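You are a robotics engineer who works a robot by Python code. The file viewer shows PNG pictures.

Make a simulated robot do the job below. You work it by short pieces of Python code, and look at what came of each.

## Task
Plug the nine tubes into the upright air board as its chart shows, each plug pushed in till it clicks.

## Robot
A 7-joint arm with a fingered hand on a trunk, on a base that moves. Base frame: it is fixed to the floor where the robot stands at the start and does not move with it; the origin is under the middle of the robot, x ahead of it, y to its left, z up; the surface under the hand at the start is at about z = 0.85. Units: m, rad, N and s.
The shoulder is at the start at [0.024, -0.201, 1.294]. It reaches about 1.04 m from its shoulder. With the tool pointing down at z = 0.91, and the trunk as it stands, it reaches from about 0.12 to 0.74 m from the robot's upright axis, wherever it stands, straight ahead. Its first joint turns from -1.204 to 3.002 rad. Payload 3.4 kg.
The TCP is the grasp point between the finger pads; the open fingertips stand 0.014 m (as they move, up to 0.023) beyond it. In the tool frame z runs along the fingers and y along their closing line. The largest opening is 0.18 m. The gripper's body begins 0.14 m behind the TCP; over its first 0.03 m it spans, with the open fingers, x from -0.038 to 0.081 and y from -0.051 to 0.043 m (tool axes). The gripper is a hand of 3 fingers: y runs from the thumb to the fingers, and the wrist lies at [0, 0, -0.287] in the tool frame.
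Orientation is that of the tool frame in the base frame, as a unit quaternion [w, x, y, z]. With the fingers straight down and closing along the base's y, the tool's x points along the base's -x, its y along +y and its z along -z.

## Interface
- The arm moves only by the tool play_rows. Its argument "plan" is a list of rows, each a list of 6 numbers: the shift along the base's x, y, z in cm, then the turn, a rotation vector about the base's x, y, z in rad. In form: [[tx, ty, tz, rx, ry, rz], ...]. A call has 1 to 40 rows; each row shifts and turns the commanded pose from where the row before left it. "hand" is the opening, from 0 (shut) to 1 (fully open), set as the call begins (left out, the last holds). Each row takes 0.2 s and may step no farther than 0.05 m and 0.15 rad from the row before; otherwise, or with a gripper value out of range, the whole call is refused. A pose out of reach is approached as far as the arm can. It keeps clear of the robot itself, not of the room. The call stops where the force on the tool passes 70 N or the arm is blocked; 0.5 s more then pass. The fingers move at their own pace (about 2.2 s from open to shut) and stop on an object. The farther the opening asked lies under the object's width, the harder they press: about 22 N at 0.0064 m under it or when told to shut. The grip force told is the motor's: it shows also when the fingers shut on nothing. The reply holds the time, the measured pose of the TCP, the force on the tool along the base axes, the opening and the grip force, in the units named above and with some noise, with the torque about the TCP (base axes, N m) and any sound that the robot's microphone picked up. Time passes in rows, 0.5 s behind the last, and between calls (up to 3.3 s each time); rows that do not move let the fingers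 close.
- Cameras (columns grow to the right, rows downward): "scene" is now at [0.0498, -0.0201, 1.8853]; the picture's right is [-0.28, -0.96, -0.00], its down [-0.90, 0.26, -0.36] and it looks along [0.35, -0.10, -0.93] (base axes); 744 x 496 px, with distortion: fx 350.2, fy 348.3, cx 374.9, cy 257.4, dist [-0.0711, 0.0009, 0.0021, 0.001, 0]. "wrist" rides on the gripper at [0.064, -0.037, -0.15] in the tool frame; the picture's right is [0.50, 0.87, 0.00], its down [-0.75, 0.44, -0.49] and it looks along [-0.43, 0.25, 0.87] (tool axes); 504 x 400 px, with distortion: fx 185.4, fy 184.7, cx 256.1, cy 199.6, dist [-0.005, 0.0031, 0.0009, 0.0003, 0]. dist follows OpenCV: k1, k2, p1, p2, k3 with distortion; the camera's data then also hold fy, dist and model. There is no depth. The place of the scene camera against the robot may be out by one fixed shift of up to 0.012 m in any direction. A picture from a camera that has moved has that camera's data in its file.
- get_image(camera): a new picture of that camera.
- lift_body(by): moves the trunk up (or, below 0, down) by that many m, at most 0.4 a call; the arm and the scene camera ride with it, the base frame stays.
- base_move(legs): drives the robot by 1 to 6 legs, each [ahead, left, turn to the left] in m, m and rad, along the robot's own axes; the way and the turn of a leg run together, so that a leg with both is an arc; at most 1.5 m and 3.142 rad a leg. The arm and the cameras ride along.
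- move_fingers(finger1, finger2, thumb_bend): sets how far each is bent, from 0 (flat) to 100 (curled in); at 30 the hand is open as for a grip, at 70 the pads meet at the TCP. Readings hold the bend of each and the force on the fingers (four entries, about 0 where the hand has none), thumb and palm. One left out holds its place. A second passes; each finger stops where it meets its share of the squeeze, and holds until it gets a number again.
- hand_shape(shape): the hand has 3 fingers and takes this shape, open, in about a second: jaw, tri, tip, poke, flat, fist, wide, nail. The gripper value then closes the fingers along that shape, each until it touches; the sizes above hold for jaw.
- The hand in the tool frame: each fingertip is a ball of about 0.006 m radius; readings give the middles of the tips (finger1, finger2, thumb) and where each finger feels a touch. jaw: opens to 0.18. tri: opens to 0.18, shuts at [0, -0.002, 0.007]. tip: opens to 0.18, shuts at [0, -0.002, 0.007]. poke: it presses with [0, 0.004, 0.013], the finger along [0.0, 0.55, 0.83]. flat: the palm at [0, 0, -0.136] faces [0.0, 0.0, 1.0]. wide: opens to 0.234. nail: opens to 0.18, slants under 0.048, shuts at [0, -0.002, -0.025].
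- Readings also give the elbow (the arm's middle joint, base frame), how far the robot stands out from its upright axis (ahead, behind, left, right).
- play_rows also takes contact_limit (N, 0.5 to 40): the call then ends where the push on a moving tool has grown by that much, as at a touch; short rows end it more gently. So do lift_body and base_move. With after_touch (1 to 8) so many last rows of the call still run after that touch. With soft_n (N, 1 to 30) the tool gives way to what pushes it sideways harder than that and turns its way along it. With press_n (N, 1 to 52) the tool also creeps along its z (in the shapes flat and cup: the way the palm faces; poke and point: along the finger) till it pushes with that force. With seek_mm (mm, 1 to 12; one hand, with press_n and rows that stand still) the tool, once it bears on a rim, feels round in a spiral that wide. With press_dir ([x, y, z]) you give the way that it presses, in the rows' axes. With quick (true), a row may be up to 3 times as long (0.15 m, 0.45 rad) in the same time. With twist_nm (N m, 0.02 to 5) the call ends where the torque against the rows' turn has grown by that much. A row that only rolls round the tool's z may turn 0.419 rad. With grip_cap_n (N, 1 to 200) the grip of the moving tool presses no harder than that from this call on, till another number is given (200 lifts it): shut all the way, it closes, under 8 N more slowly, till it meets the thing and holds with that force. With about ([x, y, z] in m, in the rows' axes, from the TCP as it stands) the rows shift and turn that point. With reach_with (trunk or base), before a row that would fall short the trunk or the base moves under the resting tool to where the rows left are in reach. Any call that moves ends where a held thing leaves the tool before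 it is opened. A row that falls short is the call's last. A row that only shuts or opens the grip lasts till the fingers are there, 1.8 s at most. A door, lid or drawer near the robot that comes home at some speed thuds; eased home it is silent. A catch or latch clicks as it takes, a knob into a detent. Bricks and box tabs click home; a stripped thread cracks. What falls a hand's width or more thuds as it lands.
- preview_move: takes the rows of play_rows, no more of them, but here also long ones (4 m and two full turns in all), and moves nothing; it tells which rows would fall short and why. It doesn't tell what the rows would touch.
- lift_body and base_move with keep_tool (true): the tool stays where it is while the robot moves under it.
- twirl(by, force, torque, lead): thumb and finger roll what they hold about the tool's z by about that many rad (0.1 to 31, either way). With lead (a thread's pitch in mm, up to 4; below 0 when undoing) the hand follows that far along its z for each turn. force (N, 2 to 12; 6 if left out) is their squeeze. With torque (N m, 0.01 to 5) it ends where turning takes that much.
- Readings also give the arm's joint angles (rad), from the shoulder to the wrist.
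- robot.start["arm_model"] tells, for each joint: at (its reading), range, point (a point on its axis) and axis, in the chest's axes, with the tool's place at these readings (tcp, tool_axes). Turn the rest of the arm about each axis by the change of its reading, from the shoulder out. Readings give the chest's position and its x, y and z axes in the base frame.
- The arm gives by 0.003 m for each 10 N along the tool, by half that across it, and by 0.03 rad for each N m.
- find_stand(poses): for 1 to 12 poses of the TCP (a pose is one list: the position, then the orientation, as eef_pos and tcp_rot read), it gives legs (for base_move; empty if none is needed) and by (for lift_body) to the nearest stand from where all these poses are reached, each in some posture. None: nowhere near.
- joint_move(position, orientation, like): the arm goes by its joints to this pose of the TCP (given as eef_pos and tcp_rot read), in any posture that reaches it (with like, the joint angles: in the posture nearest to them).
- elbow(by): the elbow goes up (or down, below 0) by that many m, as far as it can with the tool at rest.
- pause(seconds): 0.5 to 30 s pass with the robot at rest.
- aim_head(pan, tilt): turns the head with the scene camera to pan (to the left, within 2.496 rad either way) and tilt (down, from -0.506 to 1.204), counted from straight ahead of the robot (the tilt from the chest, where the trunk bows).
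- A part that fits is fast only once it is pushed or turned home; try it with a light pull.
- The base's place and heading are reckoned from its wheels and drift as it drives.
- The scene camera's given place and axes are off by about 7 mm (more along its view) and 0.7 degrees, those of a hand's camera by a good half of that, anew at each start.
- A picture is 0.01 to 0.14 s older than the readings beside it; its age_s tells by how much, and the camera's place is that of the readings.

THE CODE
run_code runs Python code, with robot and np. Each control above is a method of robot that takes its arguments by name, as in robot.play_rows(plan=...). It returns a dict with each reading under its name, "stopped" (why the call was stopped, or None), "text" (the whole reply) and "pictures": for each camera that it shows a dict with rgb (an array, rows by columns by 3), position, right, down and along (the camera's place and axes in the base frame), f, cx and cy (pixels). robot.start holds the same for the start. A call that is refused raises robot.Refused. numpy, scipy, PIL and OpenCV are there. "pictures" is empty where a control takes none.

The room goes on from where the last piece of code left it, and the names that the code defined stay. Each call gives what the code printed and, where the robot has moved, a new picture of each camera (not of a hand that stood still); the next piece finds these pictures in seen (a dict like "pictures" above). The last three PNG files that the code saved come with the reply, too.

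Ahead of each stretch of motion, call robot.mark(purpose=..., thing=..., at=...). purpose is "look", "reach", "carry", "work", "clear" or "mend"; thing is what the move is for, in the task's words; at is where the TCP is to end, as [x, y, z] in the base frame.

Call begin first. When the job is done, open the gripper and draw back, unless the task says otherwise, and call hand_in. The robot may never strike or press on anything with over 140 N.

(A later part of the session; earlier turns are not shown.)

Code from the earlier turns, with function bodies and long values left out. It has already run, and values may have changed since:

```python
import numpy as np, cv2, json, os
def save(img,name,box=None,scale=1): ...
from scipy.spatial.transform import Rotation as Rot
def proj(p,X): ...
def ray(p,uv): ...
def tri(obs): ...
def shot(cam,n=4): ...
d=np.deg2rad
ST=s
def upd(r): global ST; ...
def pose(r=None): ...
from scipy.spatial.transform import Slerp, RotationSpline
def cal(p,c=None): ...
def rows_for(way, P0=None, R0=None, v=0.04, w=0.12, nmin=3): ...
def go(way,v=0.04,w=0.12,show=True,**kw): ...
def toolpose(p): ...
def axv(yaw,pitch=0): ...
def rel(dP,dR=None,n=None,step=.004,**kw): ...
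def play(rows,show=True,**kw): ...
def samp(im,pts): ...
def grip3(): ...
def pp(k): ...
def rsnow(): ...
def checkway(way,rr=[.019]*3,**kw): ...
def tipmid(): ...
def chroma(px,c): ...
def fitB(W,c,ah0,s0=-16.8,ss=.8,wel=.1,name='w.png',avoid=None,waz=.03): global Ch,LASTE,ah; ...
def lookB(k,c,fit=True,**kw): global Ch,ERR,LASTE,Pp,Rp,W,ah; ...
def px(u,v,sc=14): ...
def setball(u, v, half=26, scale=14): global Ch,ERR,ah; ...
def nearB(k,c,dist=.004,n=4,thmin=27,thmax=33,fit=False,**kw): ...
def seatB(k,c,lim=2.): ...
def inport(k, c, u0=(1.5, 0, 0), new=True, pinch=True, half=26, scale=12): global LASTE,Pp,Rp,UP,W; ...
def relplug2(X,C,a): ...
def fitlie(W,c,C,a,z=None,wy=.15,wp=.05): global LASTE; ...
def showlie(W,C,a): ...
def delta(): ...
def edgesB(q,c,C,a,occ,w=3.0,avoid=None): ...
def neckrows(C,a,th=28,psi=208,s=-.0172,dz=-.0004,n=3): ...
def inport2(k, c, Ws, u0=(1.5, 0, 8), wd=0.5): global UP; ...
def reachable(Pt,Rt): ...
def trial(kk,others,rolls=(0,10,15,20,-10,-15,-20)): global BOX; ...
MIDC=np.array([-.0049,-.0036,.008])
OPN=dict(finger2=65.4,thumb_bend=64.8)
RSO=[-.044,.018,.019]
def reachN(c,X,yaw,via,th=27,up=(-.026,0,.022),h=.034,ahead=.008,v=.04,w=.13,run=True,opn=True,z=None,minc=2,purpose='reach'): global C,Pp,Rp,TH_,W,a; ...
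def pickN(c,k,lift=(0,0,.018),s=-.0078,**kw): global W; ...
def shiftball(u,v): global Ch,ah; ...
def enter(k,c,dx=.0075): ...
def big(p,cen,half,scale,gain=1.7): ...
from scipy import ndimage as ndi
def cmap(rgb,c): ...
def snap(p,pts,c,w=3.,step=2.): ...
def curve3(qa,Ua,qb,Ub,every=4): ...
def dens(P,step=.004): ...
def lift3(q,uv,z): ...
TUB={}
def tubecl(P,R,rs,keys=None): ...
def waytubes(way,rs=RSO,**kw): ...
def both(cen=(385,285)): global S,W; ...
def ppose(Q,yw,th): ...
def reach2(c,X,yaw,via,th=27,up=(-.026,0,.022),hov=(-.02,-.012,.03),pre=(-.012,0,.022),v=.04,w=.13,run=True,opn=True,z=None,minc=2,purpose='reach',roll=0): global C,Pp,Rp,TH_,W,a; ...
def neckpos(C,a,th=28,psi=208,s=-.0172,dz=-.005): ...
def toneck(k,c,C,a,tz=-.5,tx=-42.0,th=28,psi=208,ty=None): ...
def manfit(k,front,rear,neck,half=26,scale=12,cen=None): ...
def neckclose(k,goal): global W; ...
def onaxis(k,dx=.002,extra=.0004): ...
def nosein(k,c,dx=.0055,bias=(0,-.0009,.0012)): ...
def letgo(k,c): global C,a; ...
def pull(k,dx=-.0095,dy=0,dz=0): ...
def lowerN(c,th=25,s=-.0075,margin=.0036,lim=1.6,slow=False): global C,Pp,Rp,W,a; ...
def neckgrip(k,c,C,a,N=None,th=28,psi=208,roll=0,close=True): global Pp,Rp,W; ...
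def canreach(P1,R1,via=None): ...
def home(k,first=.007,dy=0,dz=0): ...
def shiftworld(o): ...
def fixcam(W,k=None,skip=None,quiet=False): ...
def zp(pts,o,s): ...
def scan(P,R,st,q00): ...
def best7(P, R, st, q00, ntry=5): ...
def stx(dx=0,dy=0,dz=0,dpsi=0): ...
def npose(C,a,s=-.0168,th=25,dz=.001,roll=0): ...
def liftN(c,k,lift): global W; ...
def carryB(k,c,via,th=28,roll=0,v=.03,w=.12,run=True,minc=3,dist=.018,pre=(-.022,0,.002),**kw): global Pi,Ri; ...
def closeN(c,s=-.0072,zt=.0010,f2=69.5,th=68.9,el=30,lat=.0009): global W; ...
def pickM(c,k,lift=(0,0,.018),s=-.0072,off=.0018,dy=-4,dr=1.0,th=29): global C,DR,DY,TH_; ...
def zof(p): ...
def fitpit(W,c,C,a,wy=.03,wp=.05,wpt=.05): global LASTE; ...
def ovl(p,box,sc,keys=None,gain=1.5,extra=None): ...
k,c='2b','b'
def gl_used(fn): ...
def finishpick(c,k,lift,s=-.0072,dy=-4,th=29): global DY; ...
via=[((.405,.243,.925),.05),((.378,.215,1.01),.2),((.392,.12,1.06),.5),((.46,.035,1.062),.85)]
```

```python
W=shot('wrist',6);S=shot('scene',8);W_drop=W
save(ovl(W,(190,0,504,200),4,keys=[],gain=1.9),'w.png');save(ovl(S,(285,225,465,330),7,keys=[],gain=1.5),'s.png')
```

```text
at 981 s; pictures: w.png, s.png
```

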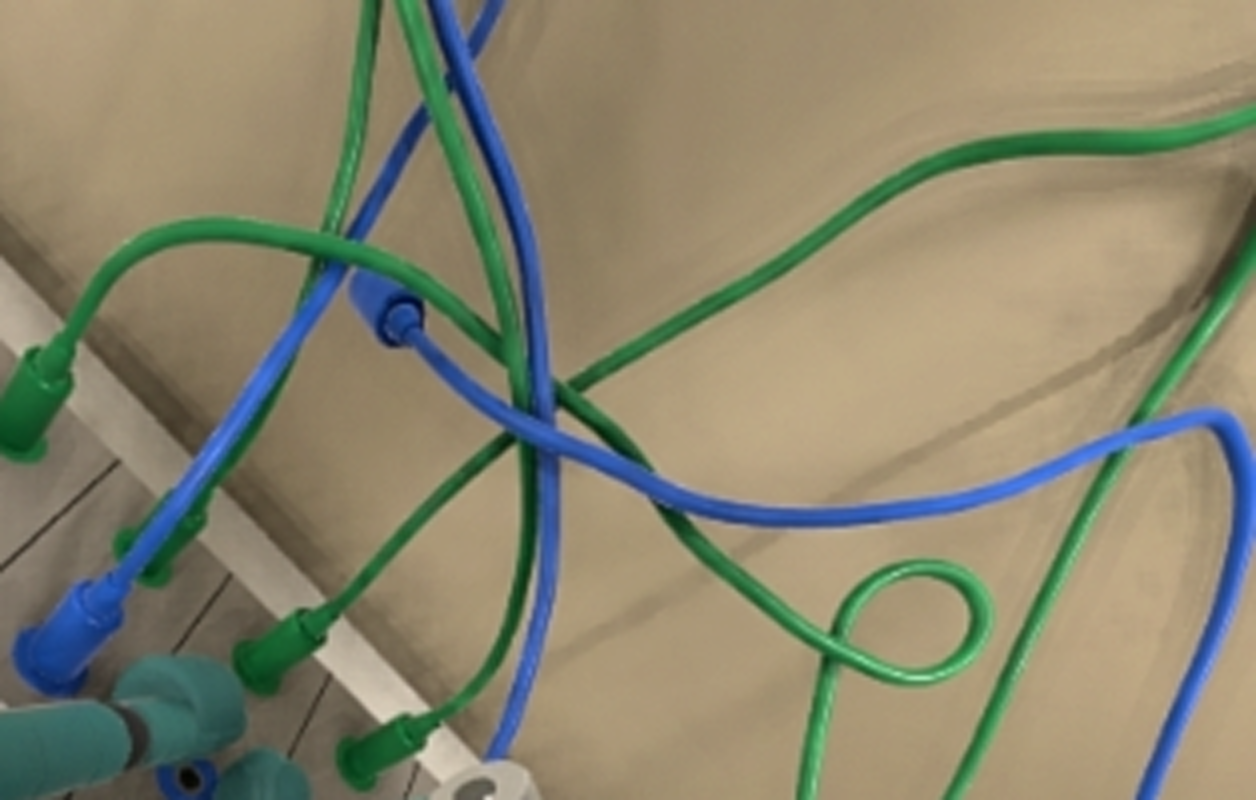

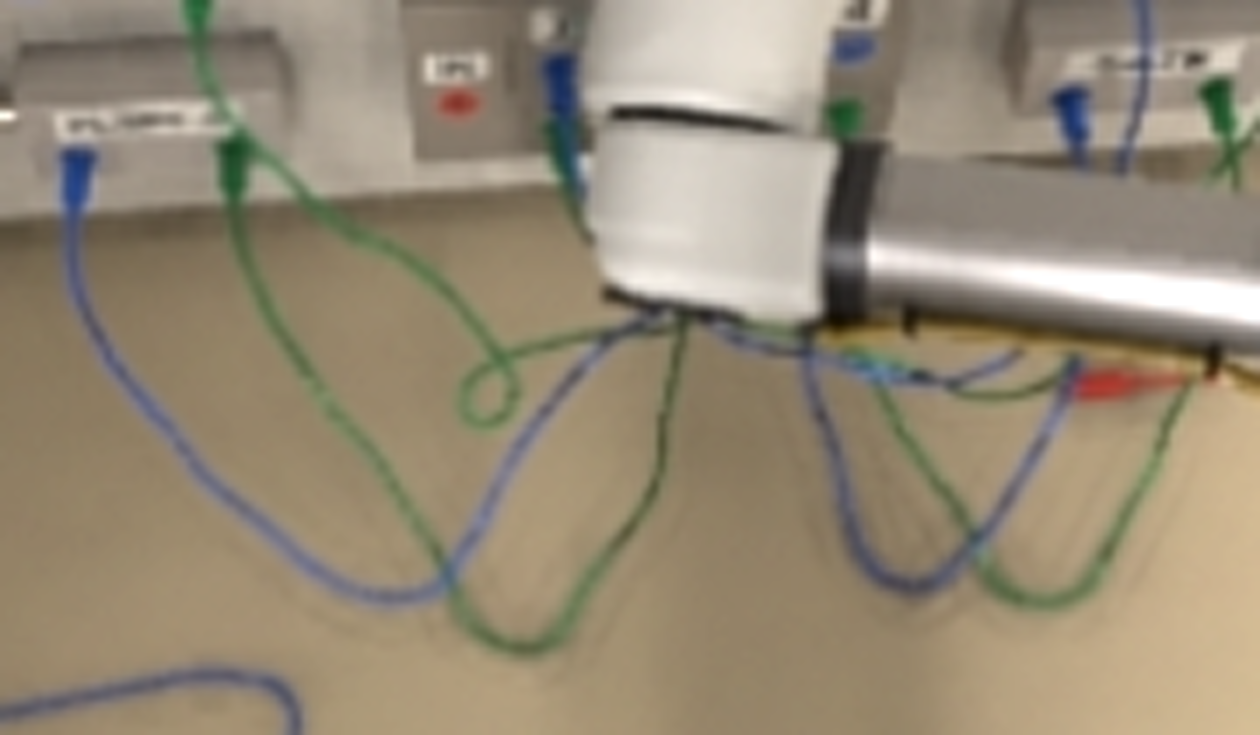

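```python
W=fixcam(W_drop,k);qd=cal(W);W_drop=W
Ud=snap(W,zp([(412,335),(460,382),(510,418),(560,443),(640,478),(700,503),(780,516),(880,513),(980,497),(1060,466),(1140,434),(1200,416),(1228,425),(1246,470),(1240,550),(1205,650),(1160,770)],(190,0),4),'b',w=2.,step=1.5)
Usd=snap(S,zp([(75,215),(75,280),(105,355),(160,420),(220,490),(290,552),(350,592),(400,598),(445,580),(480,525),(515,455),(560,390),(610,340),(660,316)],(285,225),7),'b',w=1.,step=1.)
cvd=curve3(qd,Ud,cal(S),Usd,every=6);print(cvd.round(1))
u=zp([(545,437)],(190,0),4)[0];U=proj(qd,TUB['RB']);i=np.argmin(np.linalg.norm(U-u,axis=1));print('RB near',TUB['RB'][i],U[i],u,qd['position'])
for dist in (.15,.16,.17,.18): print(dist,qd['position']+dist*ray(qd,zp([(400,318)],(190,0),4)[0])/np.linalg.norm(ray(qd,zp([(400,318)],(190,0),4)[0])))
```

```text
portfit n 24 r 9.35 rms 0.19
fixcam ['Rr', '1g', '4b', '4g', '2b'] [-0.25  2.33  0.75  0.18  0.07  0.3 ] res px 0.28
[[ 292.6   83.4  546.5   -8.2  845.4    8.8   22.8]
 [ 299.1   89.7  544.2    3.9  847.2    6.3   33.5]
 [ 305.5   95.9  532.3   12.   875.1    4.3   47.2]
 [ 312.8  101.3  519.5   17.8  903.     2.8   39.5]
 [ 320.1  106.6  508.7   22.2  926.5    1.6   34. ]
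 [ 328.3  110.4  498.2   25.1  946.6    1.    29.5]
 [ 336.9  113.4  524.    64.4  845.1    0.6  123.7]
 [ 345.2  116.8  511.3   67.   869.5    0.   126.9]
 [ 353.1  121.3  494.5   59.1  917.4    0.    91.1]
 [ 361.4  125.   474.5   39.1  982.7    0.    67.6]
 [ 370.1  127.2  475.7   55.1  959.7    0.    64.1]
 [ 379.1  128.7  462.7   38.2 1004.     0.    65.3]
 [ 388.1  129.1  465.6   63.5  962.     0.    72.5]
 [ 397.1  128.9  461.2   69.4  958.     0.    78.3]
 [ 406.1  128.1  456.6   75.3  953.     0.    20.3]
 [ 415.   127.1  451.9   81.5  947.3    0.    17.7]
 [ 424.   126.   447.    87.5  941.7    0.    18.1]
 [ 432.8  124.2  442.    93.3  935.5    0.    13.1]
 [ 441.3  121.6  436.8   98.4  929.1    0.    13.1]
 [ 449.7  118.2  431.3  103.6  921.1    0.    11.4]
 [ 457.9  114.4  425.7  108.5  913.1    0.     9.8]
 [ 466.2  110.9  415.2  149.9  846.     0.    66.3]
 [ 474.7  107.9  413.8  120.6  895.1    0.    49. ]
 [ 483.6  105.4  407.6  127.8  886.1    0.    28.6]
 [ 492.1  104.3  402.7  131.7  884.1    0.2   20.8]
 [ 498.2  109.2  399.9  141.7  880.7    0.    42.3]
 [ 501.1  118.1  409.3  108.9  942.6    0.    70.8]
 [ 501.1  127.1  401.6  164.3  879.3    0.    90.8]
 [ 499.3  136.1  404.7  173.2  880.9    0.   110.1]
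 [ 497.2  144.6  422.5   80.8 1004.2    0.   129.7]
 [ 494.6  153.3  426.7   67.5 1025.8    0.   147.3]
 [ 491.3  161.7  416.7  195.1  891.3    0.   156.4]
 [ 487.7  170.   421.6  201.2  895.9    0.1    3.4]
 [ 484.1  178.3  426.6  207.6  900.5    0.1    3. ]
 [ 480.9  186.7  431.6  214.5  905.4    0.1    3.3]]
RB near [ 0.4503 -0.1104  0.9593] [nan nan] [325.875 108.875] [ 0.4381 -0.0275  1.1346]
0.15 [ 0.4906 -0.0214  0.9942]
0.16 [ 0.4941 -0.021   0.9848]
0.17 [ 0.4976 -0.0206  0.9755]
0.18 [ 0.5011 -0.0202  0.9661]
at 981 s; pictures: none, as the robot has not moved
```

```python
def widths(p,U,c,w=7):
    q=cal(p);im=q['rgb'].astype(float);T=np.gradient(ndi.gaussian_filter1d(U,3,axis=0,mode='nearest'),axis=0);N=T[:,::-1]*[1,-1]/np.linalg.norm(T,axis=1)[:,None];out=[]
    t=np.arange(-w,w+.01,.1)
    for u,n_ in zip(U,N):
        ch=chroma(samp(im,u+t[:,None]*n_),c);m=len(t)//2;fg=ch[m-10:m+11].max();bl,br=ch[:8].mean(),ch[-8:].mean()
        L=np.where(ch[:m]<(fg+bl)/2)[0];Rr_=np.where(ch[m:]<(fg+br)/2)[0]
        if len(L)==0 or len(Rr_)==0 or abs(bl-br)>14: out.append([np.nan]*4);continue
        e0,e1=u+t[L.max()]*n_,u+t[m+Rr_.min()]*n_
        r0,r1,rc,rt=[ray(q,x_)/np.linalg.norm(ray(q,x_)) for x_ in (e0,e1,(e0+e1)/2,(e0+e1)/2+n_[::-1]*[-1,1])]
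        nn=np.cross(rc,rt);nn/=np.linalg.norm(nn);out.append([abs((r1-r0)@nn),*rc])
    return np.array(out)
Ur=snap(W,zp([(470,75),(500,160),(525,240),(538,330),(543,390)],(190,0),4),'b',w=2.,step=1.5)
Ur2=snap(W,zp([(549,480),(548,560),(535,660),(505,745)],(190,0),4),'b',w=2.,step=1.5)
UR=proj(qd,TUB['RB'][:70])
for U_ in (Ur[::5],Ur2[::5]):
    pass
for U_ in (Ur,Ur2):
    wd=widths(W,U_,'b')
    for i in range(2,len(U_)-2,6):
        j=np.nanargmin(np.linalg.norm(UR-U_[i],axis=1));dd=np.linalg.norm(TUB['RB'][j]-qd['position']);print(U_[i].round(0),TUB['RB'][j].round(3),np.linalg.norm(UR[j]-U_[i]).round(1),'dia %.2f'%(np.nanmean(wd[i-2:i+3,0])*dd*1e3))
wd=widths(W,Ud,'b')
for i in range(3,150,6): 
    w_=np.nanmean(wd[i-3:i+4,0]);r_=ray(qd,Ud[i]);r_/=np.linalg.norm(r_);print(Ud[i].round(0),(qd['position']+r_*.004/w_).round(3),'%.3f'%(.004/w_))
```

```text
code590:20: RuntimeWarning: Mean of empty slice
  j=np.nanargmin(np.linalg.norm(UR-U_[i],axis=1));dd=np.linalg.norm(TUB['RB'][j]-qd['position']);print(U_[i].round(0),TUB['RB'][j].round(3),np.linalg.norm(UR[j]-U_[i]).round(1),'dia %.2f'%(np.nanmean(wd[i-2:i+3,0])*dd*1e3))
[307.  22.] [ 0.468 -0.038  0.984] 3.1 dia nan
[310.  30.] [ 0.47  -0.034  0.985] 4.7 dia nan
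[313.  39.] [ 0.471 -0.031  0.987] 6.5 dia nan
[316.  47.] [ 0.473 -0.027  0.988] 8.7 dia nan
[319.  56.] [ 0.475 -0.02   0.991] 9.6 dia nan
[321.  64.] [ 0.476 -0.017  0.993] 9.9 dia nan
[323.  73.] [ 0.478 -0.014  0.995] 10.0 dia nan
[323.  82.] [ 0.479 -0.01   0.997] 10.1 dia nan
[324.  91.] [ 0.482 -0.004  0.999] 10.2 dia nan
[327. 123.] [0.491 0.014 1.004] 9.5 dia nan
[327. 132.] [0.493 0.017 1.005] 8.7 dia nan
[327. 141.] [0.497 0.024 1.007] 8.9 dia nan
[325. 150.] [0.5   0.027 1.008] 7.7 dia nan
[324. 158.] [0.504 0.033 1.01 ] 6.3 dia nan
[322. 167.] [0.509 0.039 1.012] 6.1 dia 3.51
[319. 175.] [0.512 0.042 1.012] 5.4 dia 3.74
[296.  86.] [ 0.506 -0.011  0.951] 0.196
[302.  93.] [ 0.505 -0.004  0.951] 0.197
[309.  99.] [0.503 0.004 0.955] 0.194
[317. 104.] [0.501 0.012 0.951] 0.199
[324. 109.] [0.486 0.01  0.989] 0.158
[333. 112.] [0.494 0.027 0.953] 0.198
code590:23: RuntimeWarning: Mean of empty slice
  w_=np.nanmean(wd[i-3:i+4,0]);r_=ray(qd,Ud[i]);r_/=np.linalg.norm(r_);print(Ud[i].round(0),(qd['position']+r_*.004/w_).round(3),'%.3f'%(.004/w_))
[341. 115.] [nan nan nan] nan
[349. 119.] [0.48  0.032 0.978] 0.173
[357. 123.] [0.478 0.039 0.976] 0.176
[366. 126.] [0.478 0.052 0.961] 0.195
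[375. 128.] [0.473 0.058 0.96 ] 0.197
[384. 129.] [0.469 0.064 0.956] 0.203
[393. 129.] [0.464 0.07  0.953] 0.208
[402. 129.] [0.46  0.075 0.951] 0.212
[411. 128.] [0.455 0.082 0.944] 0.220
[420. 127.] [0.45  0.086 0.941] 0.225
[428. 125.] [0.445 0.092 0.936] 0.232
[437. 123.] [0.439 0.096 0.932] 0.238
[446. 120.] [0.434 0.1   0.928] 0.243
[454. 116.] [0.429 0.105 0.919] 0.253
[462. 113.] [0.423 0.109 0.913] 0.261
[470. 109.] [0.42  0.099 0.93 ] 0.241
[479. 107.] [0.412 0.115 0.906] 0.271
[488. 104.] [0.404 0.132 0.88 ] 0.303
[496. 106.] [0.397 0.151 0.86 ] 0.331
at 981 s; pictures: none, as the robot has not moved
```

```python
qs=cal(S)
for nm,uw,us in [('loop centre',(915,622),(490,396)),('loop cross',(832,648),(503,362)),('LBxG2l',(1130,438),(447,578))]:
    X_,r_=tri([(qd,zp([uw],(190,0),4)[0]),(qs,zp([us],(285,225),7)[0])]);print(nm,X_.round(4),r_)
print(TUB['LGl'][40:90:3].round(3).tolist())
save(ovl(W,(190,0,504,330),3,keys=['LGl','G2l','G2r','RB','RG','B2l'],gain=1.9),'w.png')
```

```text
loop centre [0.4586 0.1042 0.9561] [array([-0.3,  0.4]), array([0.1, 0.1])]
loop cross [0.4721 0.0976 0.9627] [array([ 0., -0.]), array([-0., -0.])]
LBxG2l [0.4121 0.1313 0.8748] [array([ 1.5, -2.5]), array([-0.5, -0.5])]
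[[0.485, 0.121, 1.007], [0.48, 0.109, 1.001], [0.475, 0.1, 0.995], [0.469, 0.094, 0.989], [0.461, 0.093, 0.982], [0.449, 0.094, 0.974], [0.438, 0.095, 0.968], [0.438, 0.1, 0.967], [0.447, 0.112, 0.969], [0.454, 0.11, 0.971], [0.462, 0.099, 0.974], [0.468, 0.087, 0.975], [0.471, 0.076, 0.975], [0.474, 0.065, 0.974], [0.475, 0.053, 0.973], [0.477, 0.04, 0.973], [0.48, 0.028, 0.972]]
at 981 s; pictures: w.png
```

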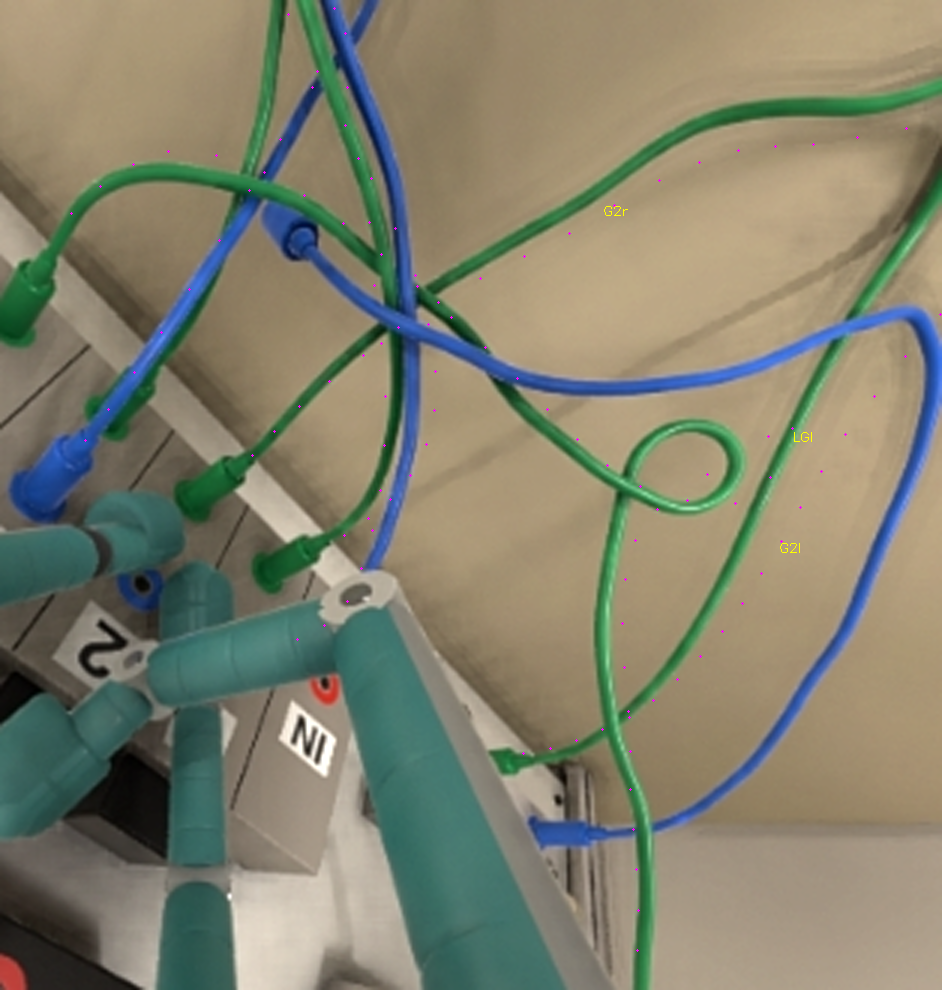

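```python
th_=np.linspace(0,2*np.pi,10)[1:-1]
loop=[np.array([.4586,.1042,.956])+.0148*(np.cos(t_-.45)*np.array([1,0,.45])*.91+np.sin(t_-.45)*np.array([0,1,0])*-1*np.sign(1)) for t_ in th_]
TUB['LGl']=dens(np.array([(.556,.217,1.105),(.532,.205,1.09),(.512,.178,1.05),(.497,.14,1.008),(.484,.11,.978),(.4721,.0976,.9627),(.46,.090,.955),(.448,.094,.95),(.445,.106,.951),(.453,.117,.955),(.466,.114,.96),(.473,.097,.964),(.477,.065,.966),(.481,.035,.966),(.488,-.005,.965),(.498,-.04,.966),(.518,-.063,.971),(.555,-.071,.975)]))
TUB['G2l']=dens(np.array([(.56,.217,.975),(.52,.209,.967),(.488,.193,.948),(.46,.171,.922),(.435,.15,.895),(.412,.131,.873),(.385,.113,.86),(.378,.095,.862)]))
LBm=dens(np.array([(.557,.289,.975),(.52,.283,.966),(.48,.262,.94),(.45,.235,.918),(.4266,.2076,.9005),(.405,.175,.885),(.401,.145,.882),(.408,.126,.89),(.425,.108,.914),(.436,.097,.930),(.447,.086,.943),(.457,.074,.954),(.466,.06,.963),(.476,.04,.975),(.488,.016,.982),(.498,-.002,.973),(.503,-.013,.96)]))
save(ovl(W,(190,0,504,330),3,keys=['LGl','G2l','LB'],gain=1.9,extra={'LB':LBm}),'w.png')
for Qc in [(.425,.108,.914),(.436,.097,.930),(.447,.086,.943),(.457,.074,.954),(.466,.06,.963)]:
    for yw in (-35,-50,-65):
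        for th in (29,42):
            Qt=np.array(Qc)+.009*(np.sin(d(th))*axv(yw)-[0,0,np.cos(d(th))]);P_,R_=ppose(Qt,yw,th)
            print(Qc,yw,th,{k_:v for k_,v in tubecl(P_,R_,RSO).items() if v[0]<20})
```

```text
(0.425, 0.108, 0.914) -35 29 {'LGl': (11.1, 29)}
(0.425, 0.108, 0.914) -35 42 {'LGl': (16.8, 27)}
(0.425, 0.108, 0.914) -50 29 {'LGl': (4.5, 29)}
(0.425, 0.108, 0.914) -50 42 {'LGl': (10.3, 29)}
(0.425, 0.108, 0.914) -65 29 {'LGl': (-2.1, 30)}
(0.425, 0.108, 0.914) -65 42 {'LGl': (4.1, 29)}
(0.436, 0.097, 0.93) -35 29 {'LGl': (-5.7, 27)}
(0.436, 0.097, 0.93) -35 42 {'LGl': (-3.4, 26)}
(0.436, 0.097, 0.93) -50 29 {'LGl': (-6.5, 27)}
(0.436, 0.097, 0.93) -50 42 {'LGl': (-6.3, 27)}
(0.436, 0.097, 0.93) -65 29 {'LGl': (-9.8, 29)}
(0.436, 0.097, 0.93) -65 42 {'LGl': (-7.0, 29)}
(0.447, 0.086, 0.943) -35 29 {'LGl': (-6.3, 26)}
(0.447, 0.086, 0.943) -35 42 {'LGl': (-4.5, 26)}
(0.447, 0.086, 0.943) -50 29 {'LGl': (-8.4, 26)}
(0.447, 0.086, 0.943) -50 42 {'LGl': (-7.1, 26)}
(0.447, 0.086, 0.943) -65 29 {'LGl': (-8.1, 26)}
(0.447, 0.086, 0.943) -65 42 {'LGl': (-8.9, 26)}
(0.457, 0.074, 0.954) -35 29 {'LGl': (-8.2, 24)}
(0.457, 0.074, 0.954) -35 42 {'LGl': (-8.3, 24)}
(0.457, 0.074, 0.954) -50 29 {'LGl': (-5.7, 24)}
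(0.457, 0.074, 0.954) -50 42 {'LGl': (-7.5, 24)}
(0.457, 0.074, 0.954) -65 29 {'LGl': (-4.4, 24)}
(0.457, 0.074, 0.954) -65 42 {'LGl': (-5.1, 24)}
(0.466, 0.06, 0.963) -35 29 {'G2r': (13.5, 42), 'LGl': (-2.8, 22)}
(0.466, 0.06, 0.963) -35 42 {'G2r': (14.0, 42), 'LGl': (-3.4, 22)}
(0.466, 0.06, 0.963) -50 29 {'G2r': (15.2, 42), 'LGl': (-0.9, 22)}
(0.466, 0.06, 0.963) -50 42 {'G2r': (15.6, 42), 'LGl': (-1.4, 22)}
(0.466, 0.06, 0.963) -65 29 {'G2r': (17.6, 42), 'LGl': (-0.4, 22), 'RG': (14.6, 25)}
(0.466, 0.06, 0.963) -65 42 {'G2r': (18.0, 42), 'LGl': (-0.9, 22), 'RG': (17.1, 24)}
at 981 s; pictures: w.png
```

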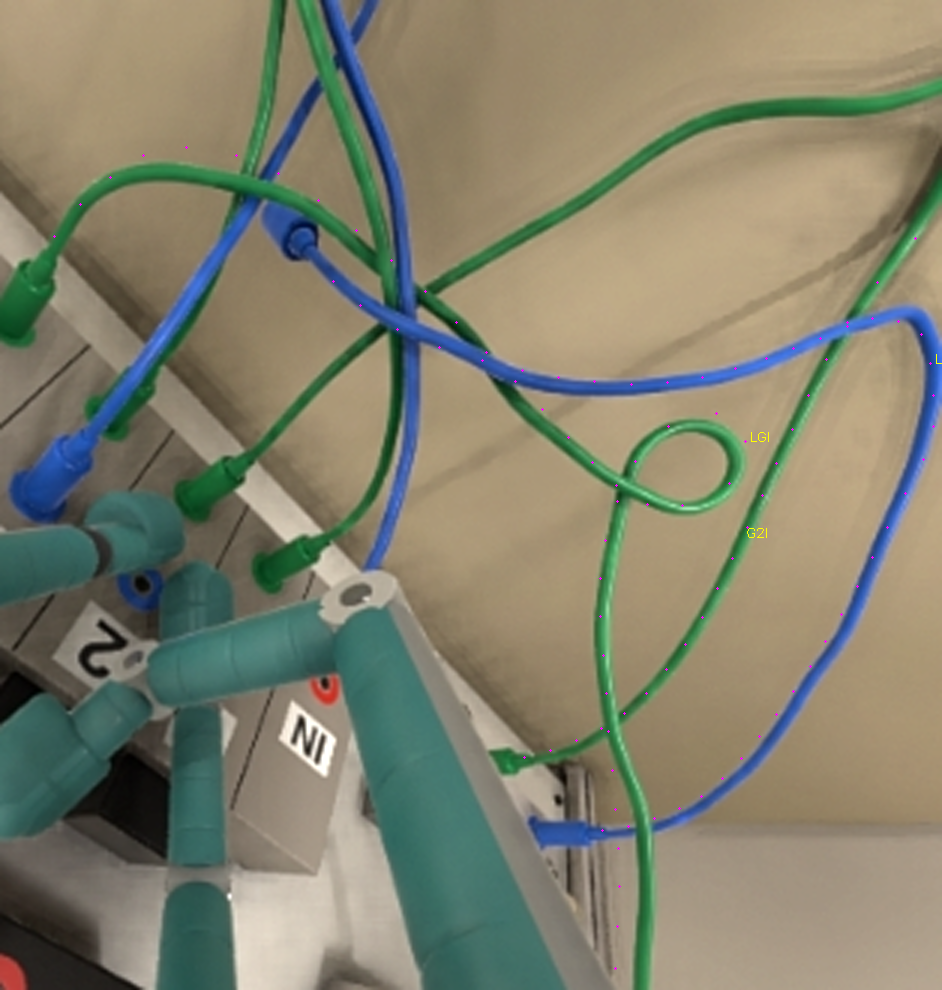

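```python
yw,th=-42,36;fd=np.sin(d(th))*axv(yw)-np.array([0,0,np.cos(d(th))])
Qc=np.array([.424,.109,.9125]);Ph,Rh=ppose(Qc-.022*fd,yw,th);P,R=pose();sl=Slerp([0,1],Rot.from_matrix([R,Rh]))
way=[(P+[-.03,.003,.022],sl(.05).as_matrix()),(np.array([.44,.055,1.045]),sl(.45).as_matrix()),(Ph-.05*fd+[-.008,-.004,.005],sl(.92).as_matrix()),(Ph,Rh)]
TUB['LB']=LBm
ok=checkway(way,RSO,v=.04,w=.13);waytubes(way,RSO,v=.04,w=.13)
if ok>3:
    robot.mark(purpose='mend',thing='blue tube of PUSHER whose plug slipped',at=ppose(Qc+.009*fd,yw,th)[0].round(3).tolist())
    upd(robot.move_fingers(**OPN))
    go(way,v=.04,w=.13,show=False);grip3();print(ST['joint angles'])
    W=shot('wrist',6);Pp,Rp=toolpose(W)
    save(ovl(W,(120,80,400,300),4,keys=['LB','LGl'],gain=1.8),'w.png')
```

```text
way: 10 rows, least clearance p3b 13.9 #43 at row 0 | every row is in reach
  tubes {'B2l': (20.4, 43, 0), 'LGl': (20.5, 24, 9), 'LB': (18.2, 42, 9)}
  F 0.1 0.0 0.0 tips [[-38.6, -21.9, -70.0], [-14.9, 9.7, 7.2], [-0.8, -20.2, 7.8]] touch [None, None, None] ft [0.0, 0.3, -0.7] t 984.1  []
[1.597, 0.147, -1.995, 1.895, 1.084, -1.688, 0.518]
at 984 s; pictures: scene, wrist, w.png
```

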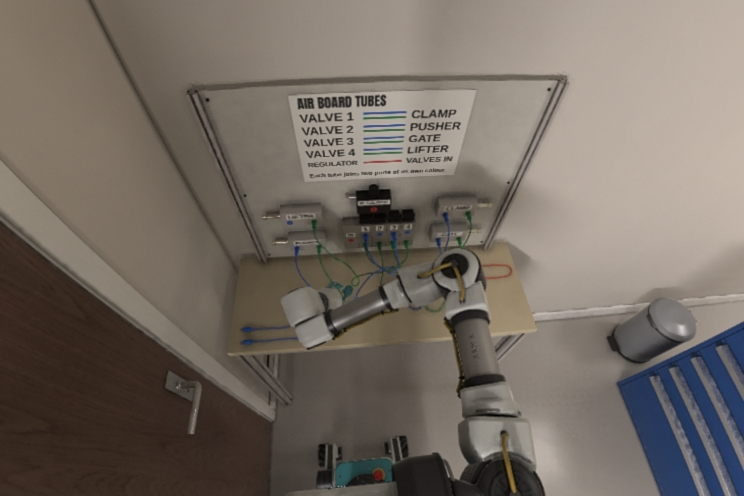

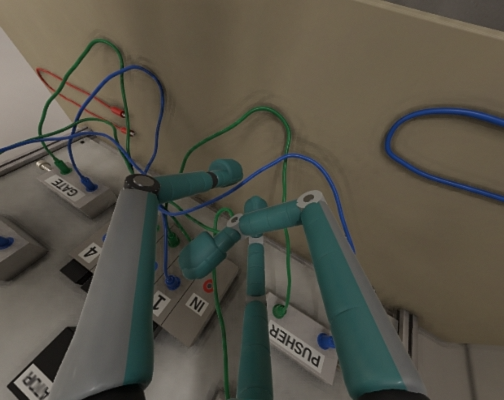

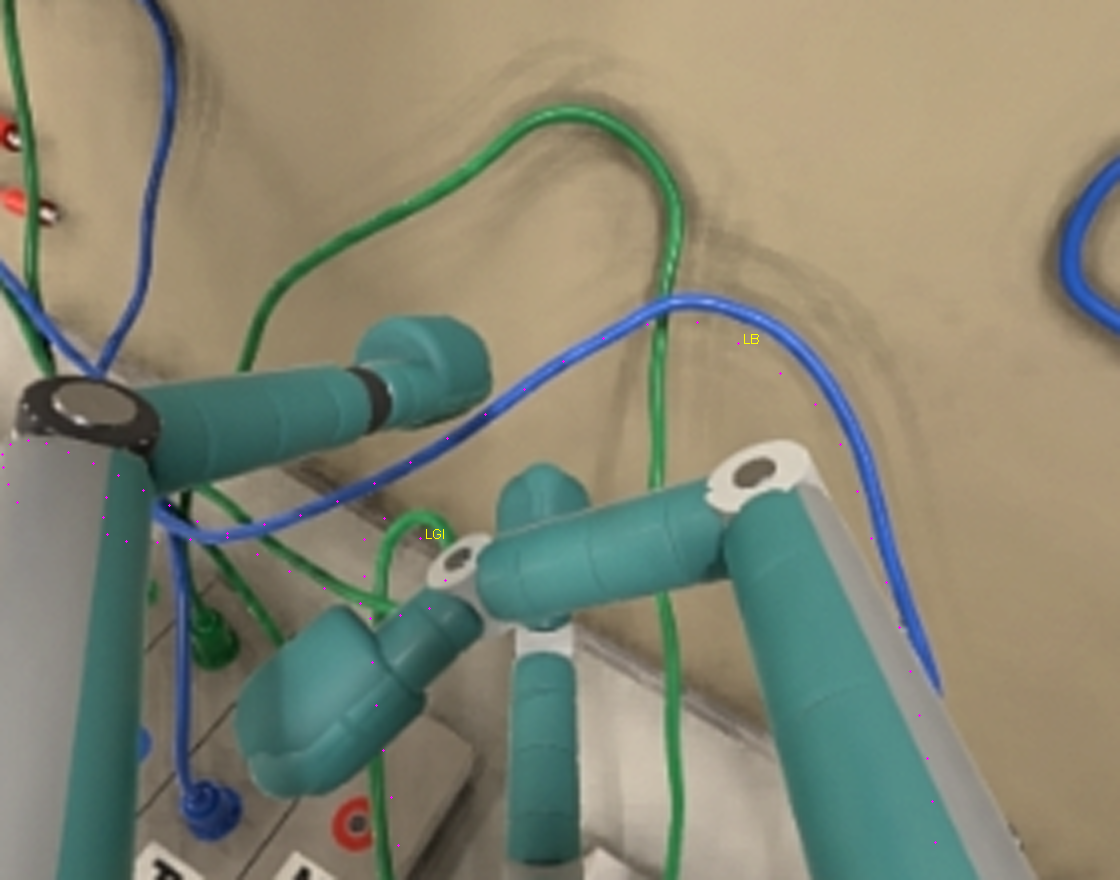

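```python
q=cal(W);Ue=snap(W,zp([(230,537),(300,515),(380,482),(450,438),(520,390),(590,347),(650,312)],(120,80),4),'b',w=2.,step=1.5);wd=widths(W,Ue,'b',w=6)
for i in range(3,len(Ue)-3,6):
    w_=np.nanmean(wd[i-3:i+4,0]);r_=ray(q,Ue[i]);r_/=np.linalg.norm(r_);X_=q['position']+r_*.0039/w_;print(Ue[i].round(0),X_.round(3),'tool',((X_-Pp)@Rp*1e3).round(0))
Pt,Rt=ppose(Qc+.011*fd,yw,th);print(((Pt-Pp)@Rp*1e3).round(1),tubecl(Pt,Rt,RSO,['LB','LGl','G2l','G2r']))
```

```text
[181. 212.] [0.439 0.074 0.975] tool [-57. -49.  -0.]
[190. 210.] [0.443 0.077 0.967] tool [-55. -43.   7.]
[198. 207.] [0.437 0.084 0.962] tool [-47. -37.   6.]
[207. 203.] [0.429 0.091 0.958] tool [-37. -32.   3.]
[215. 199.] [0.428 0.095 0.951] tool [-32. -26.   6.]
[223. 195.] [0.425 0.1   0.944] tool [-25. -21.   9.]
[231. 191.] [0.427 0.102 0.934] tool [-21. -16.  18.]
code594:3: RuntimeWarning: Mean of empty slice
  w_=np.nanmean(wd[i-3:i+4,0]);r_=ray(q,Ue[i]);r_/=np.linalg.norm(r_);X_=q['position']+r_*.0039/w_;print(Ue[i].round(0),X_.round(3),'tool',((X_-Pp)@Rp*1e3).round(0))
[238. 186.] [nan nan nan] tool [nan nan nan]
[245. 180.] [0.416 0.111 0.923] tool [-4. -8. 18.]
[253. 175.] [0.408 0.116 0.919] tool [ 5. -5. 15.]
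[260. 170.] [0.403 0.121 0.913] tool [12. -1. 17.]
[268. 166.] [0.399 0.125 0.907] tool [19.  3. 18.]
[276. 161.] [0.396 0.13  0.902] tool [26.  8. 19.]
[-1.5 -1.5 33.8] {'G2r': (23.3, 42), 'G2l': (27.4, 23), 'LGl': (12.6, 29), 'LB': (10.0, 42)}
at 984 s; pictures: none, as the robot has not moved
```

```python
dP=Rp@np.array([-.001,-.0025,.030])
play(rel(dP*.25,n=1)+rel(dP*.5,n=1)+rel(dP*.25,n=1),show=False,grip_cap_n=40);grip3()
upd(robot.move_fingers(finger2=70.3,thumb_bend=70.3));grip3();print(ST['bend'])
W=shot('wrist',6);Pp,Rp=toolpose(W)
save(ovl(W,(120,80,400,300),4,keys=[],gain=1.8),'w.png')
```

```text
F 0.0 0.0 0.0 tips [[-38.6, -21.9, -70.0], [-14.9, 9.7, 7.2], [-0.8, -20.2, 7.8]] touch [None, None, None] ft [0.5, 0.5, 0.3] t 985.2  []
  F 0.0 0.0 0.0 tips [[-38.6, -21.9, -70.0], [-6.0, 4.2, 8.0], [0.2, -7.1, 7.6]] touch [None, None, None] ft [-0.13, -0.3, -0.16] t 986.1  []
[100.0, 70.0, 70.0]
at 986 s; pictures: scene, wrist, w.png
```

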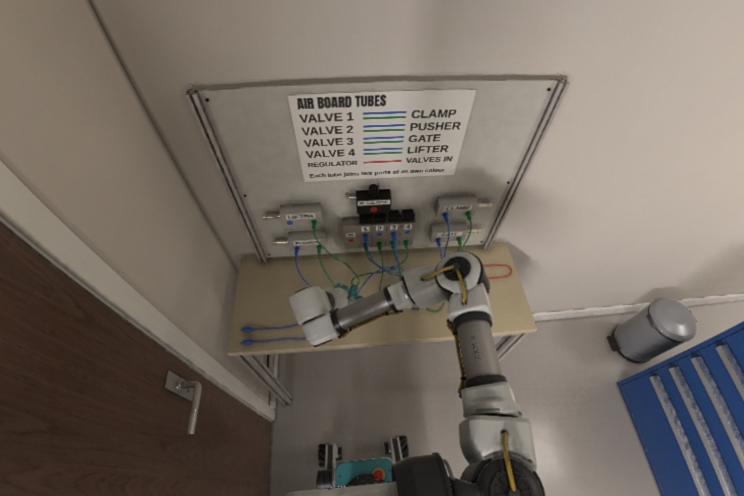

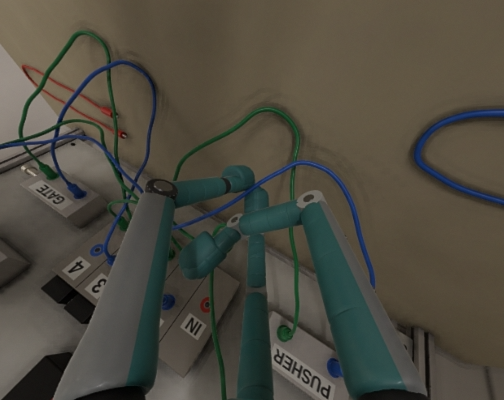

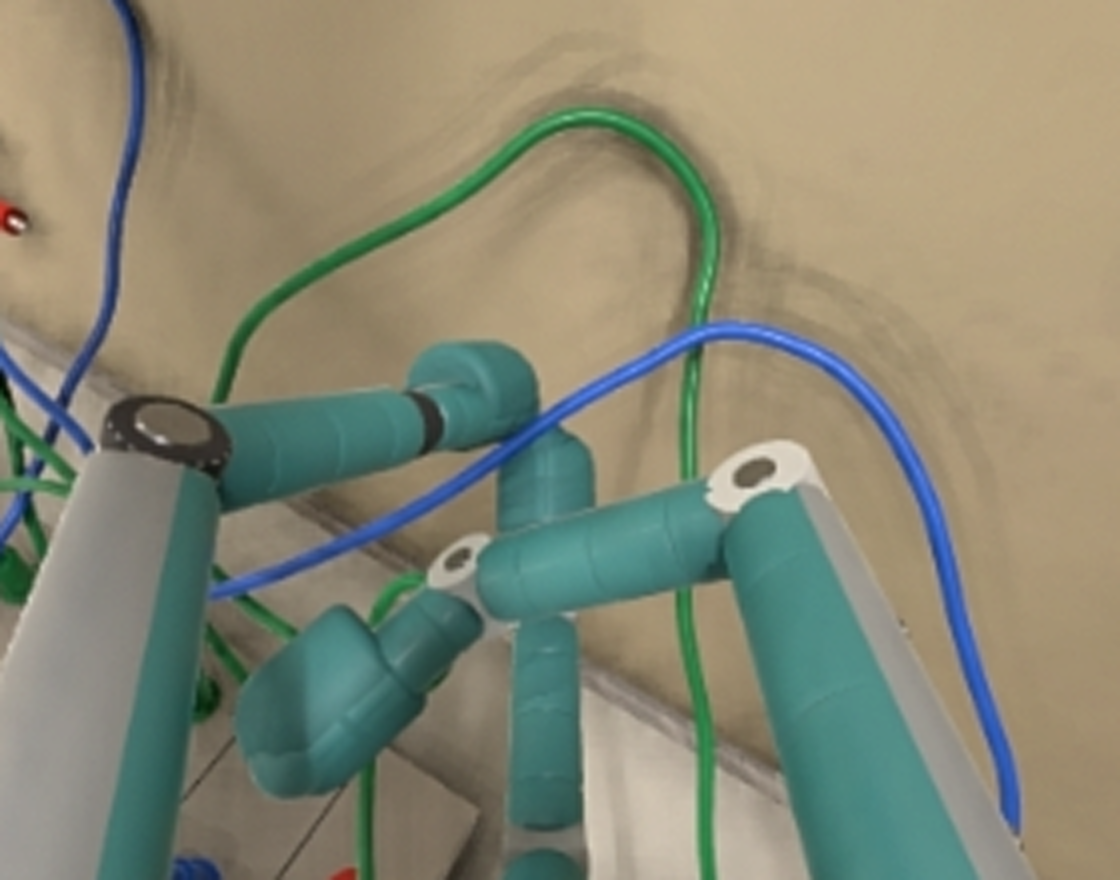

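```python
LBm=TUB.pop('LB')
way=[ppose([.412,.108,.945],-44,35),ppose([.410,.083,1.02],-52,33),ppose([.430,.048,1.10],-62,31),ppose([.428,.022,1.16],-70,29)]
ok=checkway(way,rsnow(),v=.028,w=.13);waytubes(way,rsnow(),v=.028,w=.13)
if ok>5:
    robot.mark(purpose='mend',thing='lift the slipped blue plug out by its tube',at=way[-1][0].round(3).tolist())
    go(way,v=.028,w=.13,show=False);grip3();print(ST['joint angles']);both((365,265))
```

```text
way: 12 rows, least clearance tPg 87.9 #34 at row 0 | every row is in reach
  tubes {'LGl': (15.3, 27, 0)}
  F 0.0 0.0 0.1 tips [[-38.6, -21.9, -70.0], [-6.0, 4.2, 8.0], [0.5, -6.7, 8.2]] touch [None, None, None] ft [-0.5, 0.2, -0.9] t 988.3 stopped in row 9: the held thing left the tool; the commanded pose is now the measured one []
[1.878, 0.243, -1.887, 1.897, 1.48, -1.74, 0.562]
origin 315 215 scale 8
at 989 s; pictures: scene, wrist, w.png
```

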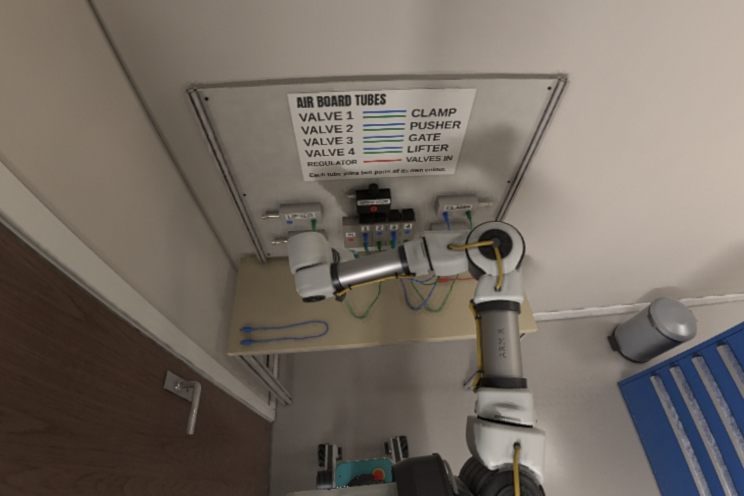

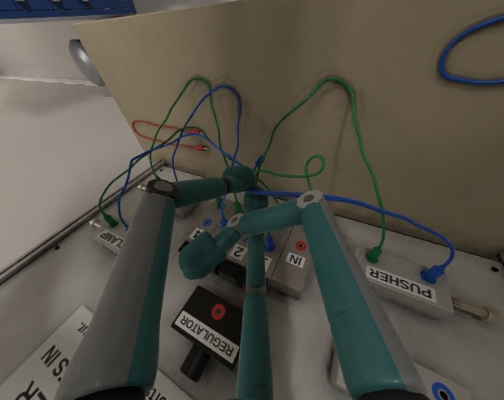

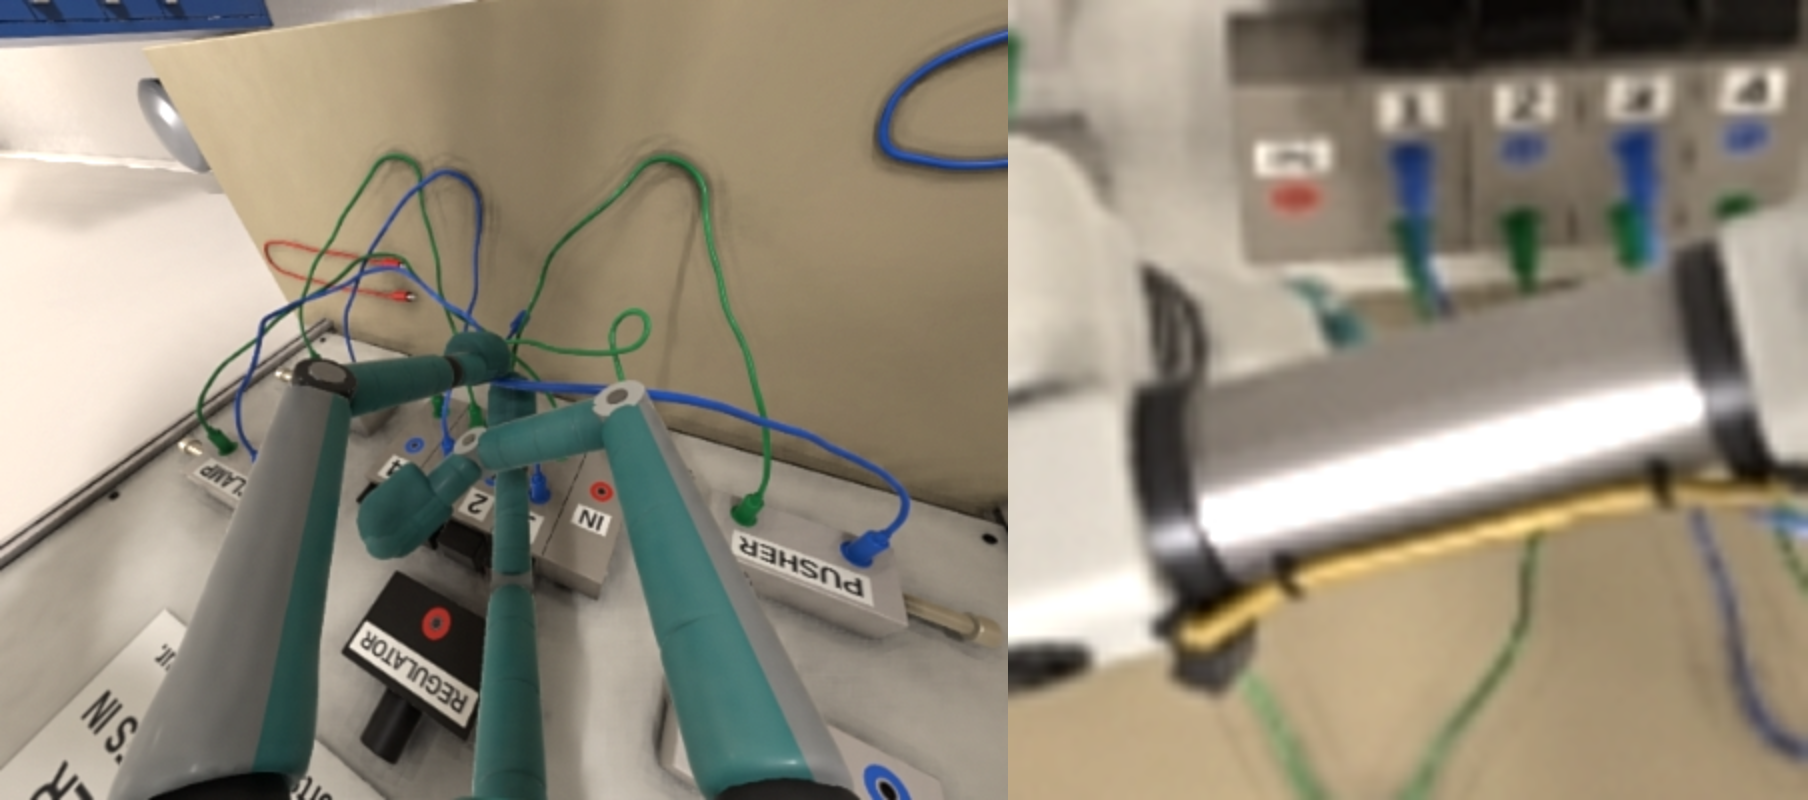

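```python
W=shot('wrist',8);Pp,Rp=toolpose(W);print(Pp+Rp@MIDC,cal(W)['position'])
save(ovl(W,(200,120,330,230),9,keys=[],gain=1.9),'w.png')
u=zp([(520,322)],(0,0),2)[0];r_=ray(cal(W),u);r_/=np.linalg.norm(r_)
for dist in (.25,.28,.31,.34,.37): print(dist,(cal(W)['position']+dist*r_).round(3))
```

```text
[0.4205 0.0648 1.0608] [0.3055 0.1372 1.1703]
0.25 [0.444 0.039 0.987]
0.28 [0.46  0.027 0.965]
0.31 [0.477 0.015 0.943]
0.34 [0.493 0.003 0.921]
0.37 [ 0.51  -0.009  0.899]
at 989 s; pictures: w.png
```

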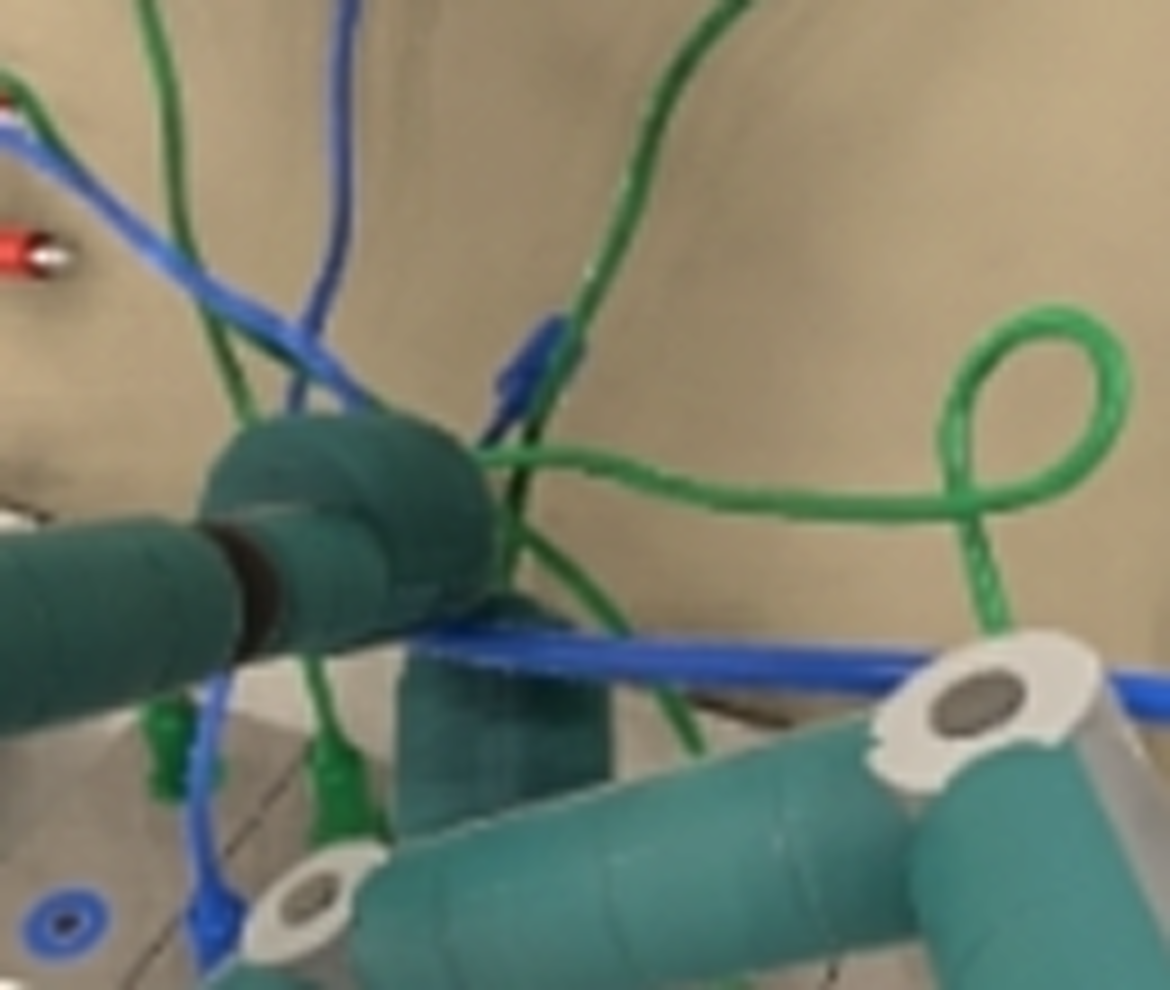

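```python
def gocage(way,v=.028,w=.13):
    rows=rows_for(way,v=v,w=w)
    while rows:
        r=upd(robot.play_rows(plan=rows[:40]))
        if not r['stopped']: break
        if 'left the tool' not in r['stopped']: print(r['stopped']);break
        P,R=pose();ds=[np.linalg.norm(w_[0]-P) for w_ in way];i=int(np.argmin(ds))
        if i<len(way)-1 and (P-way[i][0])@(way[i+1][0]-way[i][0])>-1e-4: i+=1
        way=way[i:];print('  flicker, going on');
        if len(way)==1 and ds[-1]<.004: break
        rows=rows_for(way,v=v,w=w)
    grip3()
way=[ppose([.452,.035,1.10],-62,30),ppose([.485,.008,1.155],-68,29),ppose([.488,.003,1.22],-72,29)]
ok=checkway(way,rsnow(),v=.025,w=.13);waytubes(way,rsnow(),v=.025,w=.13)
if ok>8:
    gocage(way,v=.025);print(ST['joint angles'],ST['elbow']);both((375,255))
```

```text
way: 10 rows, least clearance reg 60.9 #34 at row 5 | every row is in reach
  tubes {}
  flicker, going on
  F 0.1 0.1 0.0 tips [[-38.6, -21.9, -70.0], [-6.0, 4.2, 8.0], [0.5, -6.7, 8.2]] touch [None, None, None] ft [0.6, -0.3, 0.3] t 992.1  []
[2.147, 0.218, -1.927, 1.471, 1.785, -1.798, 0.314] [0.1999, -0.1351, 1.4854]
origin 325 205 scale 8
at 992 s; pictures: scene, wrist, w.png
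```

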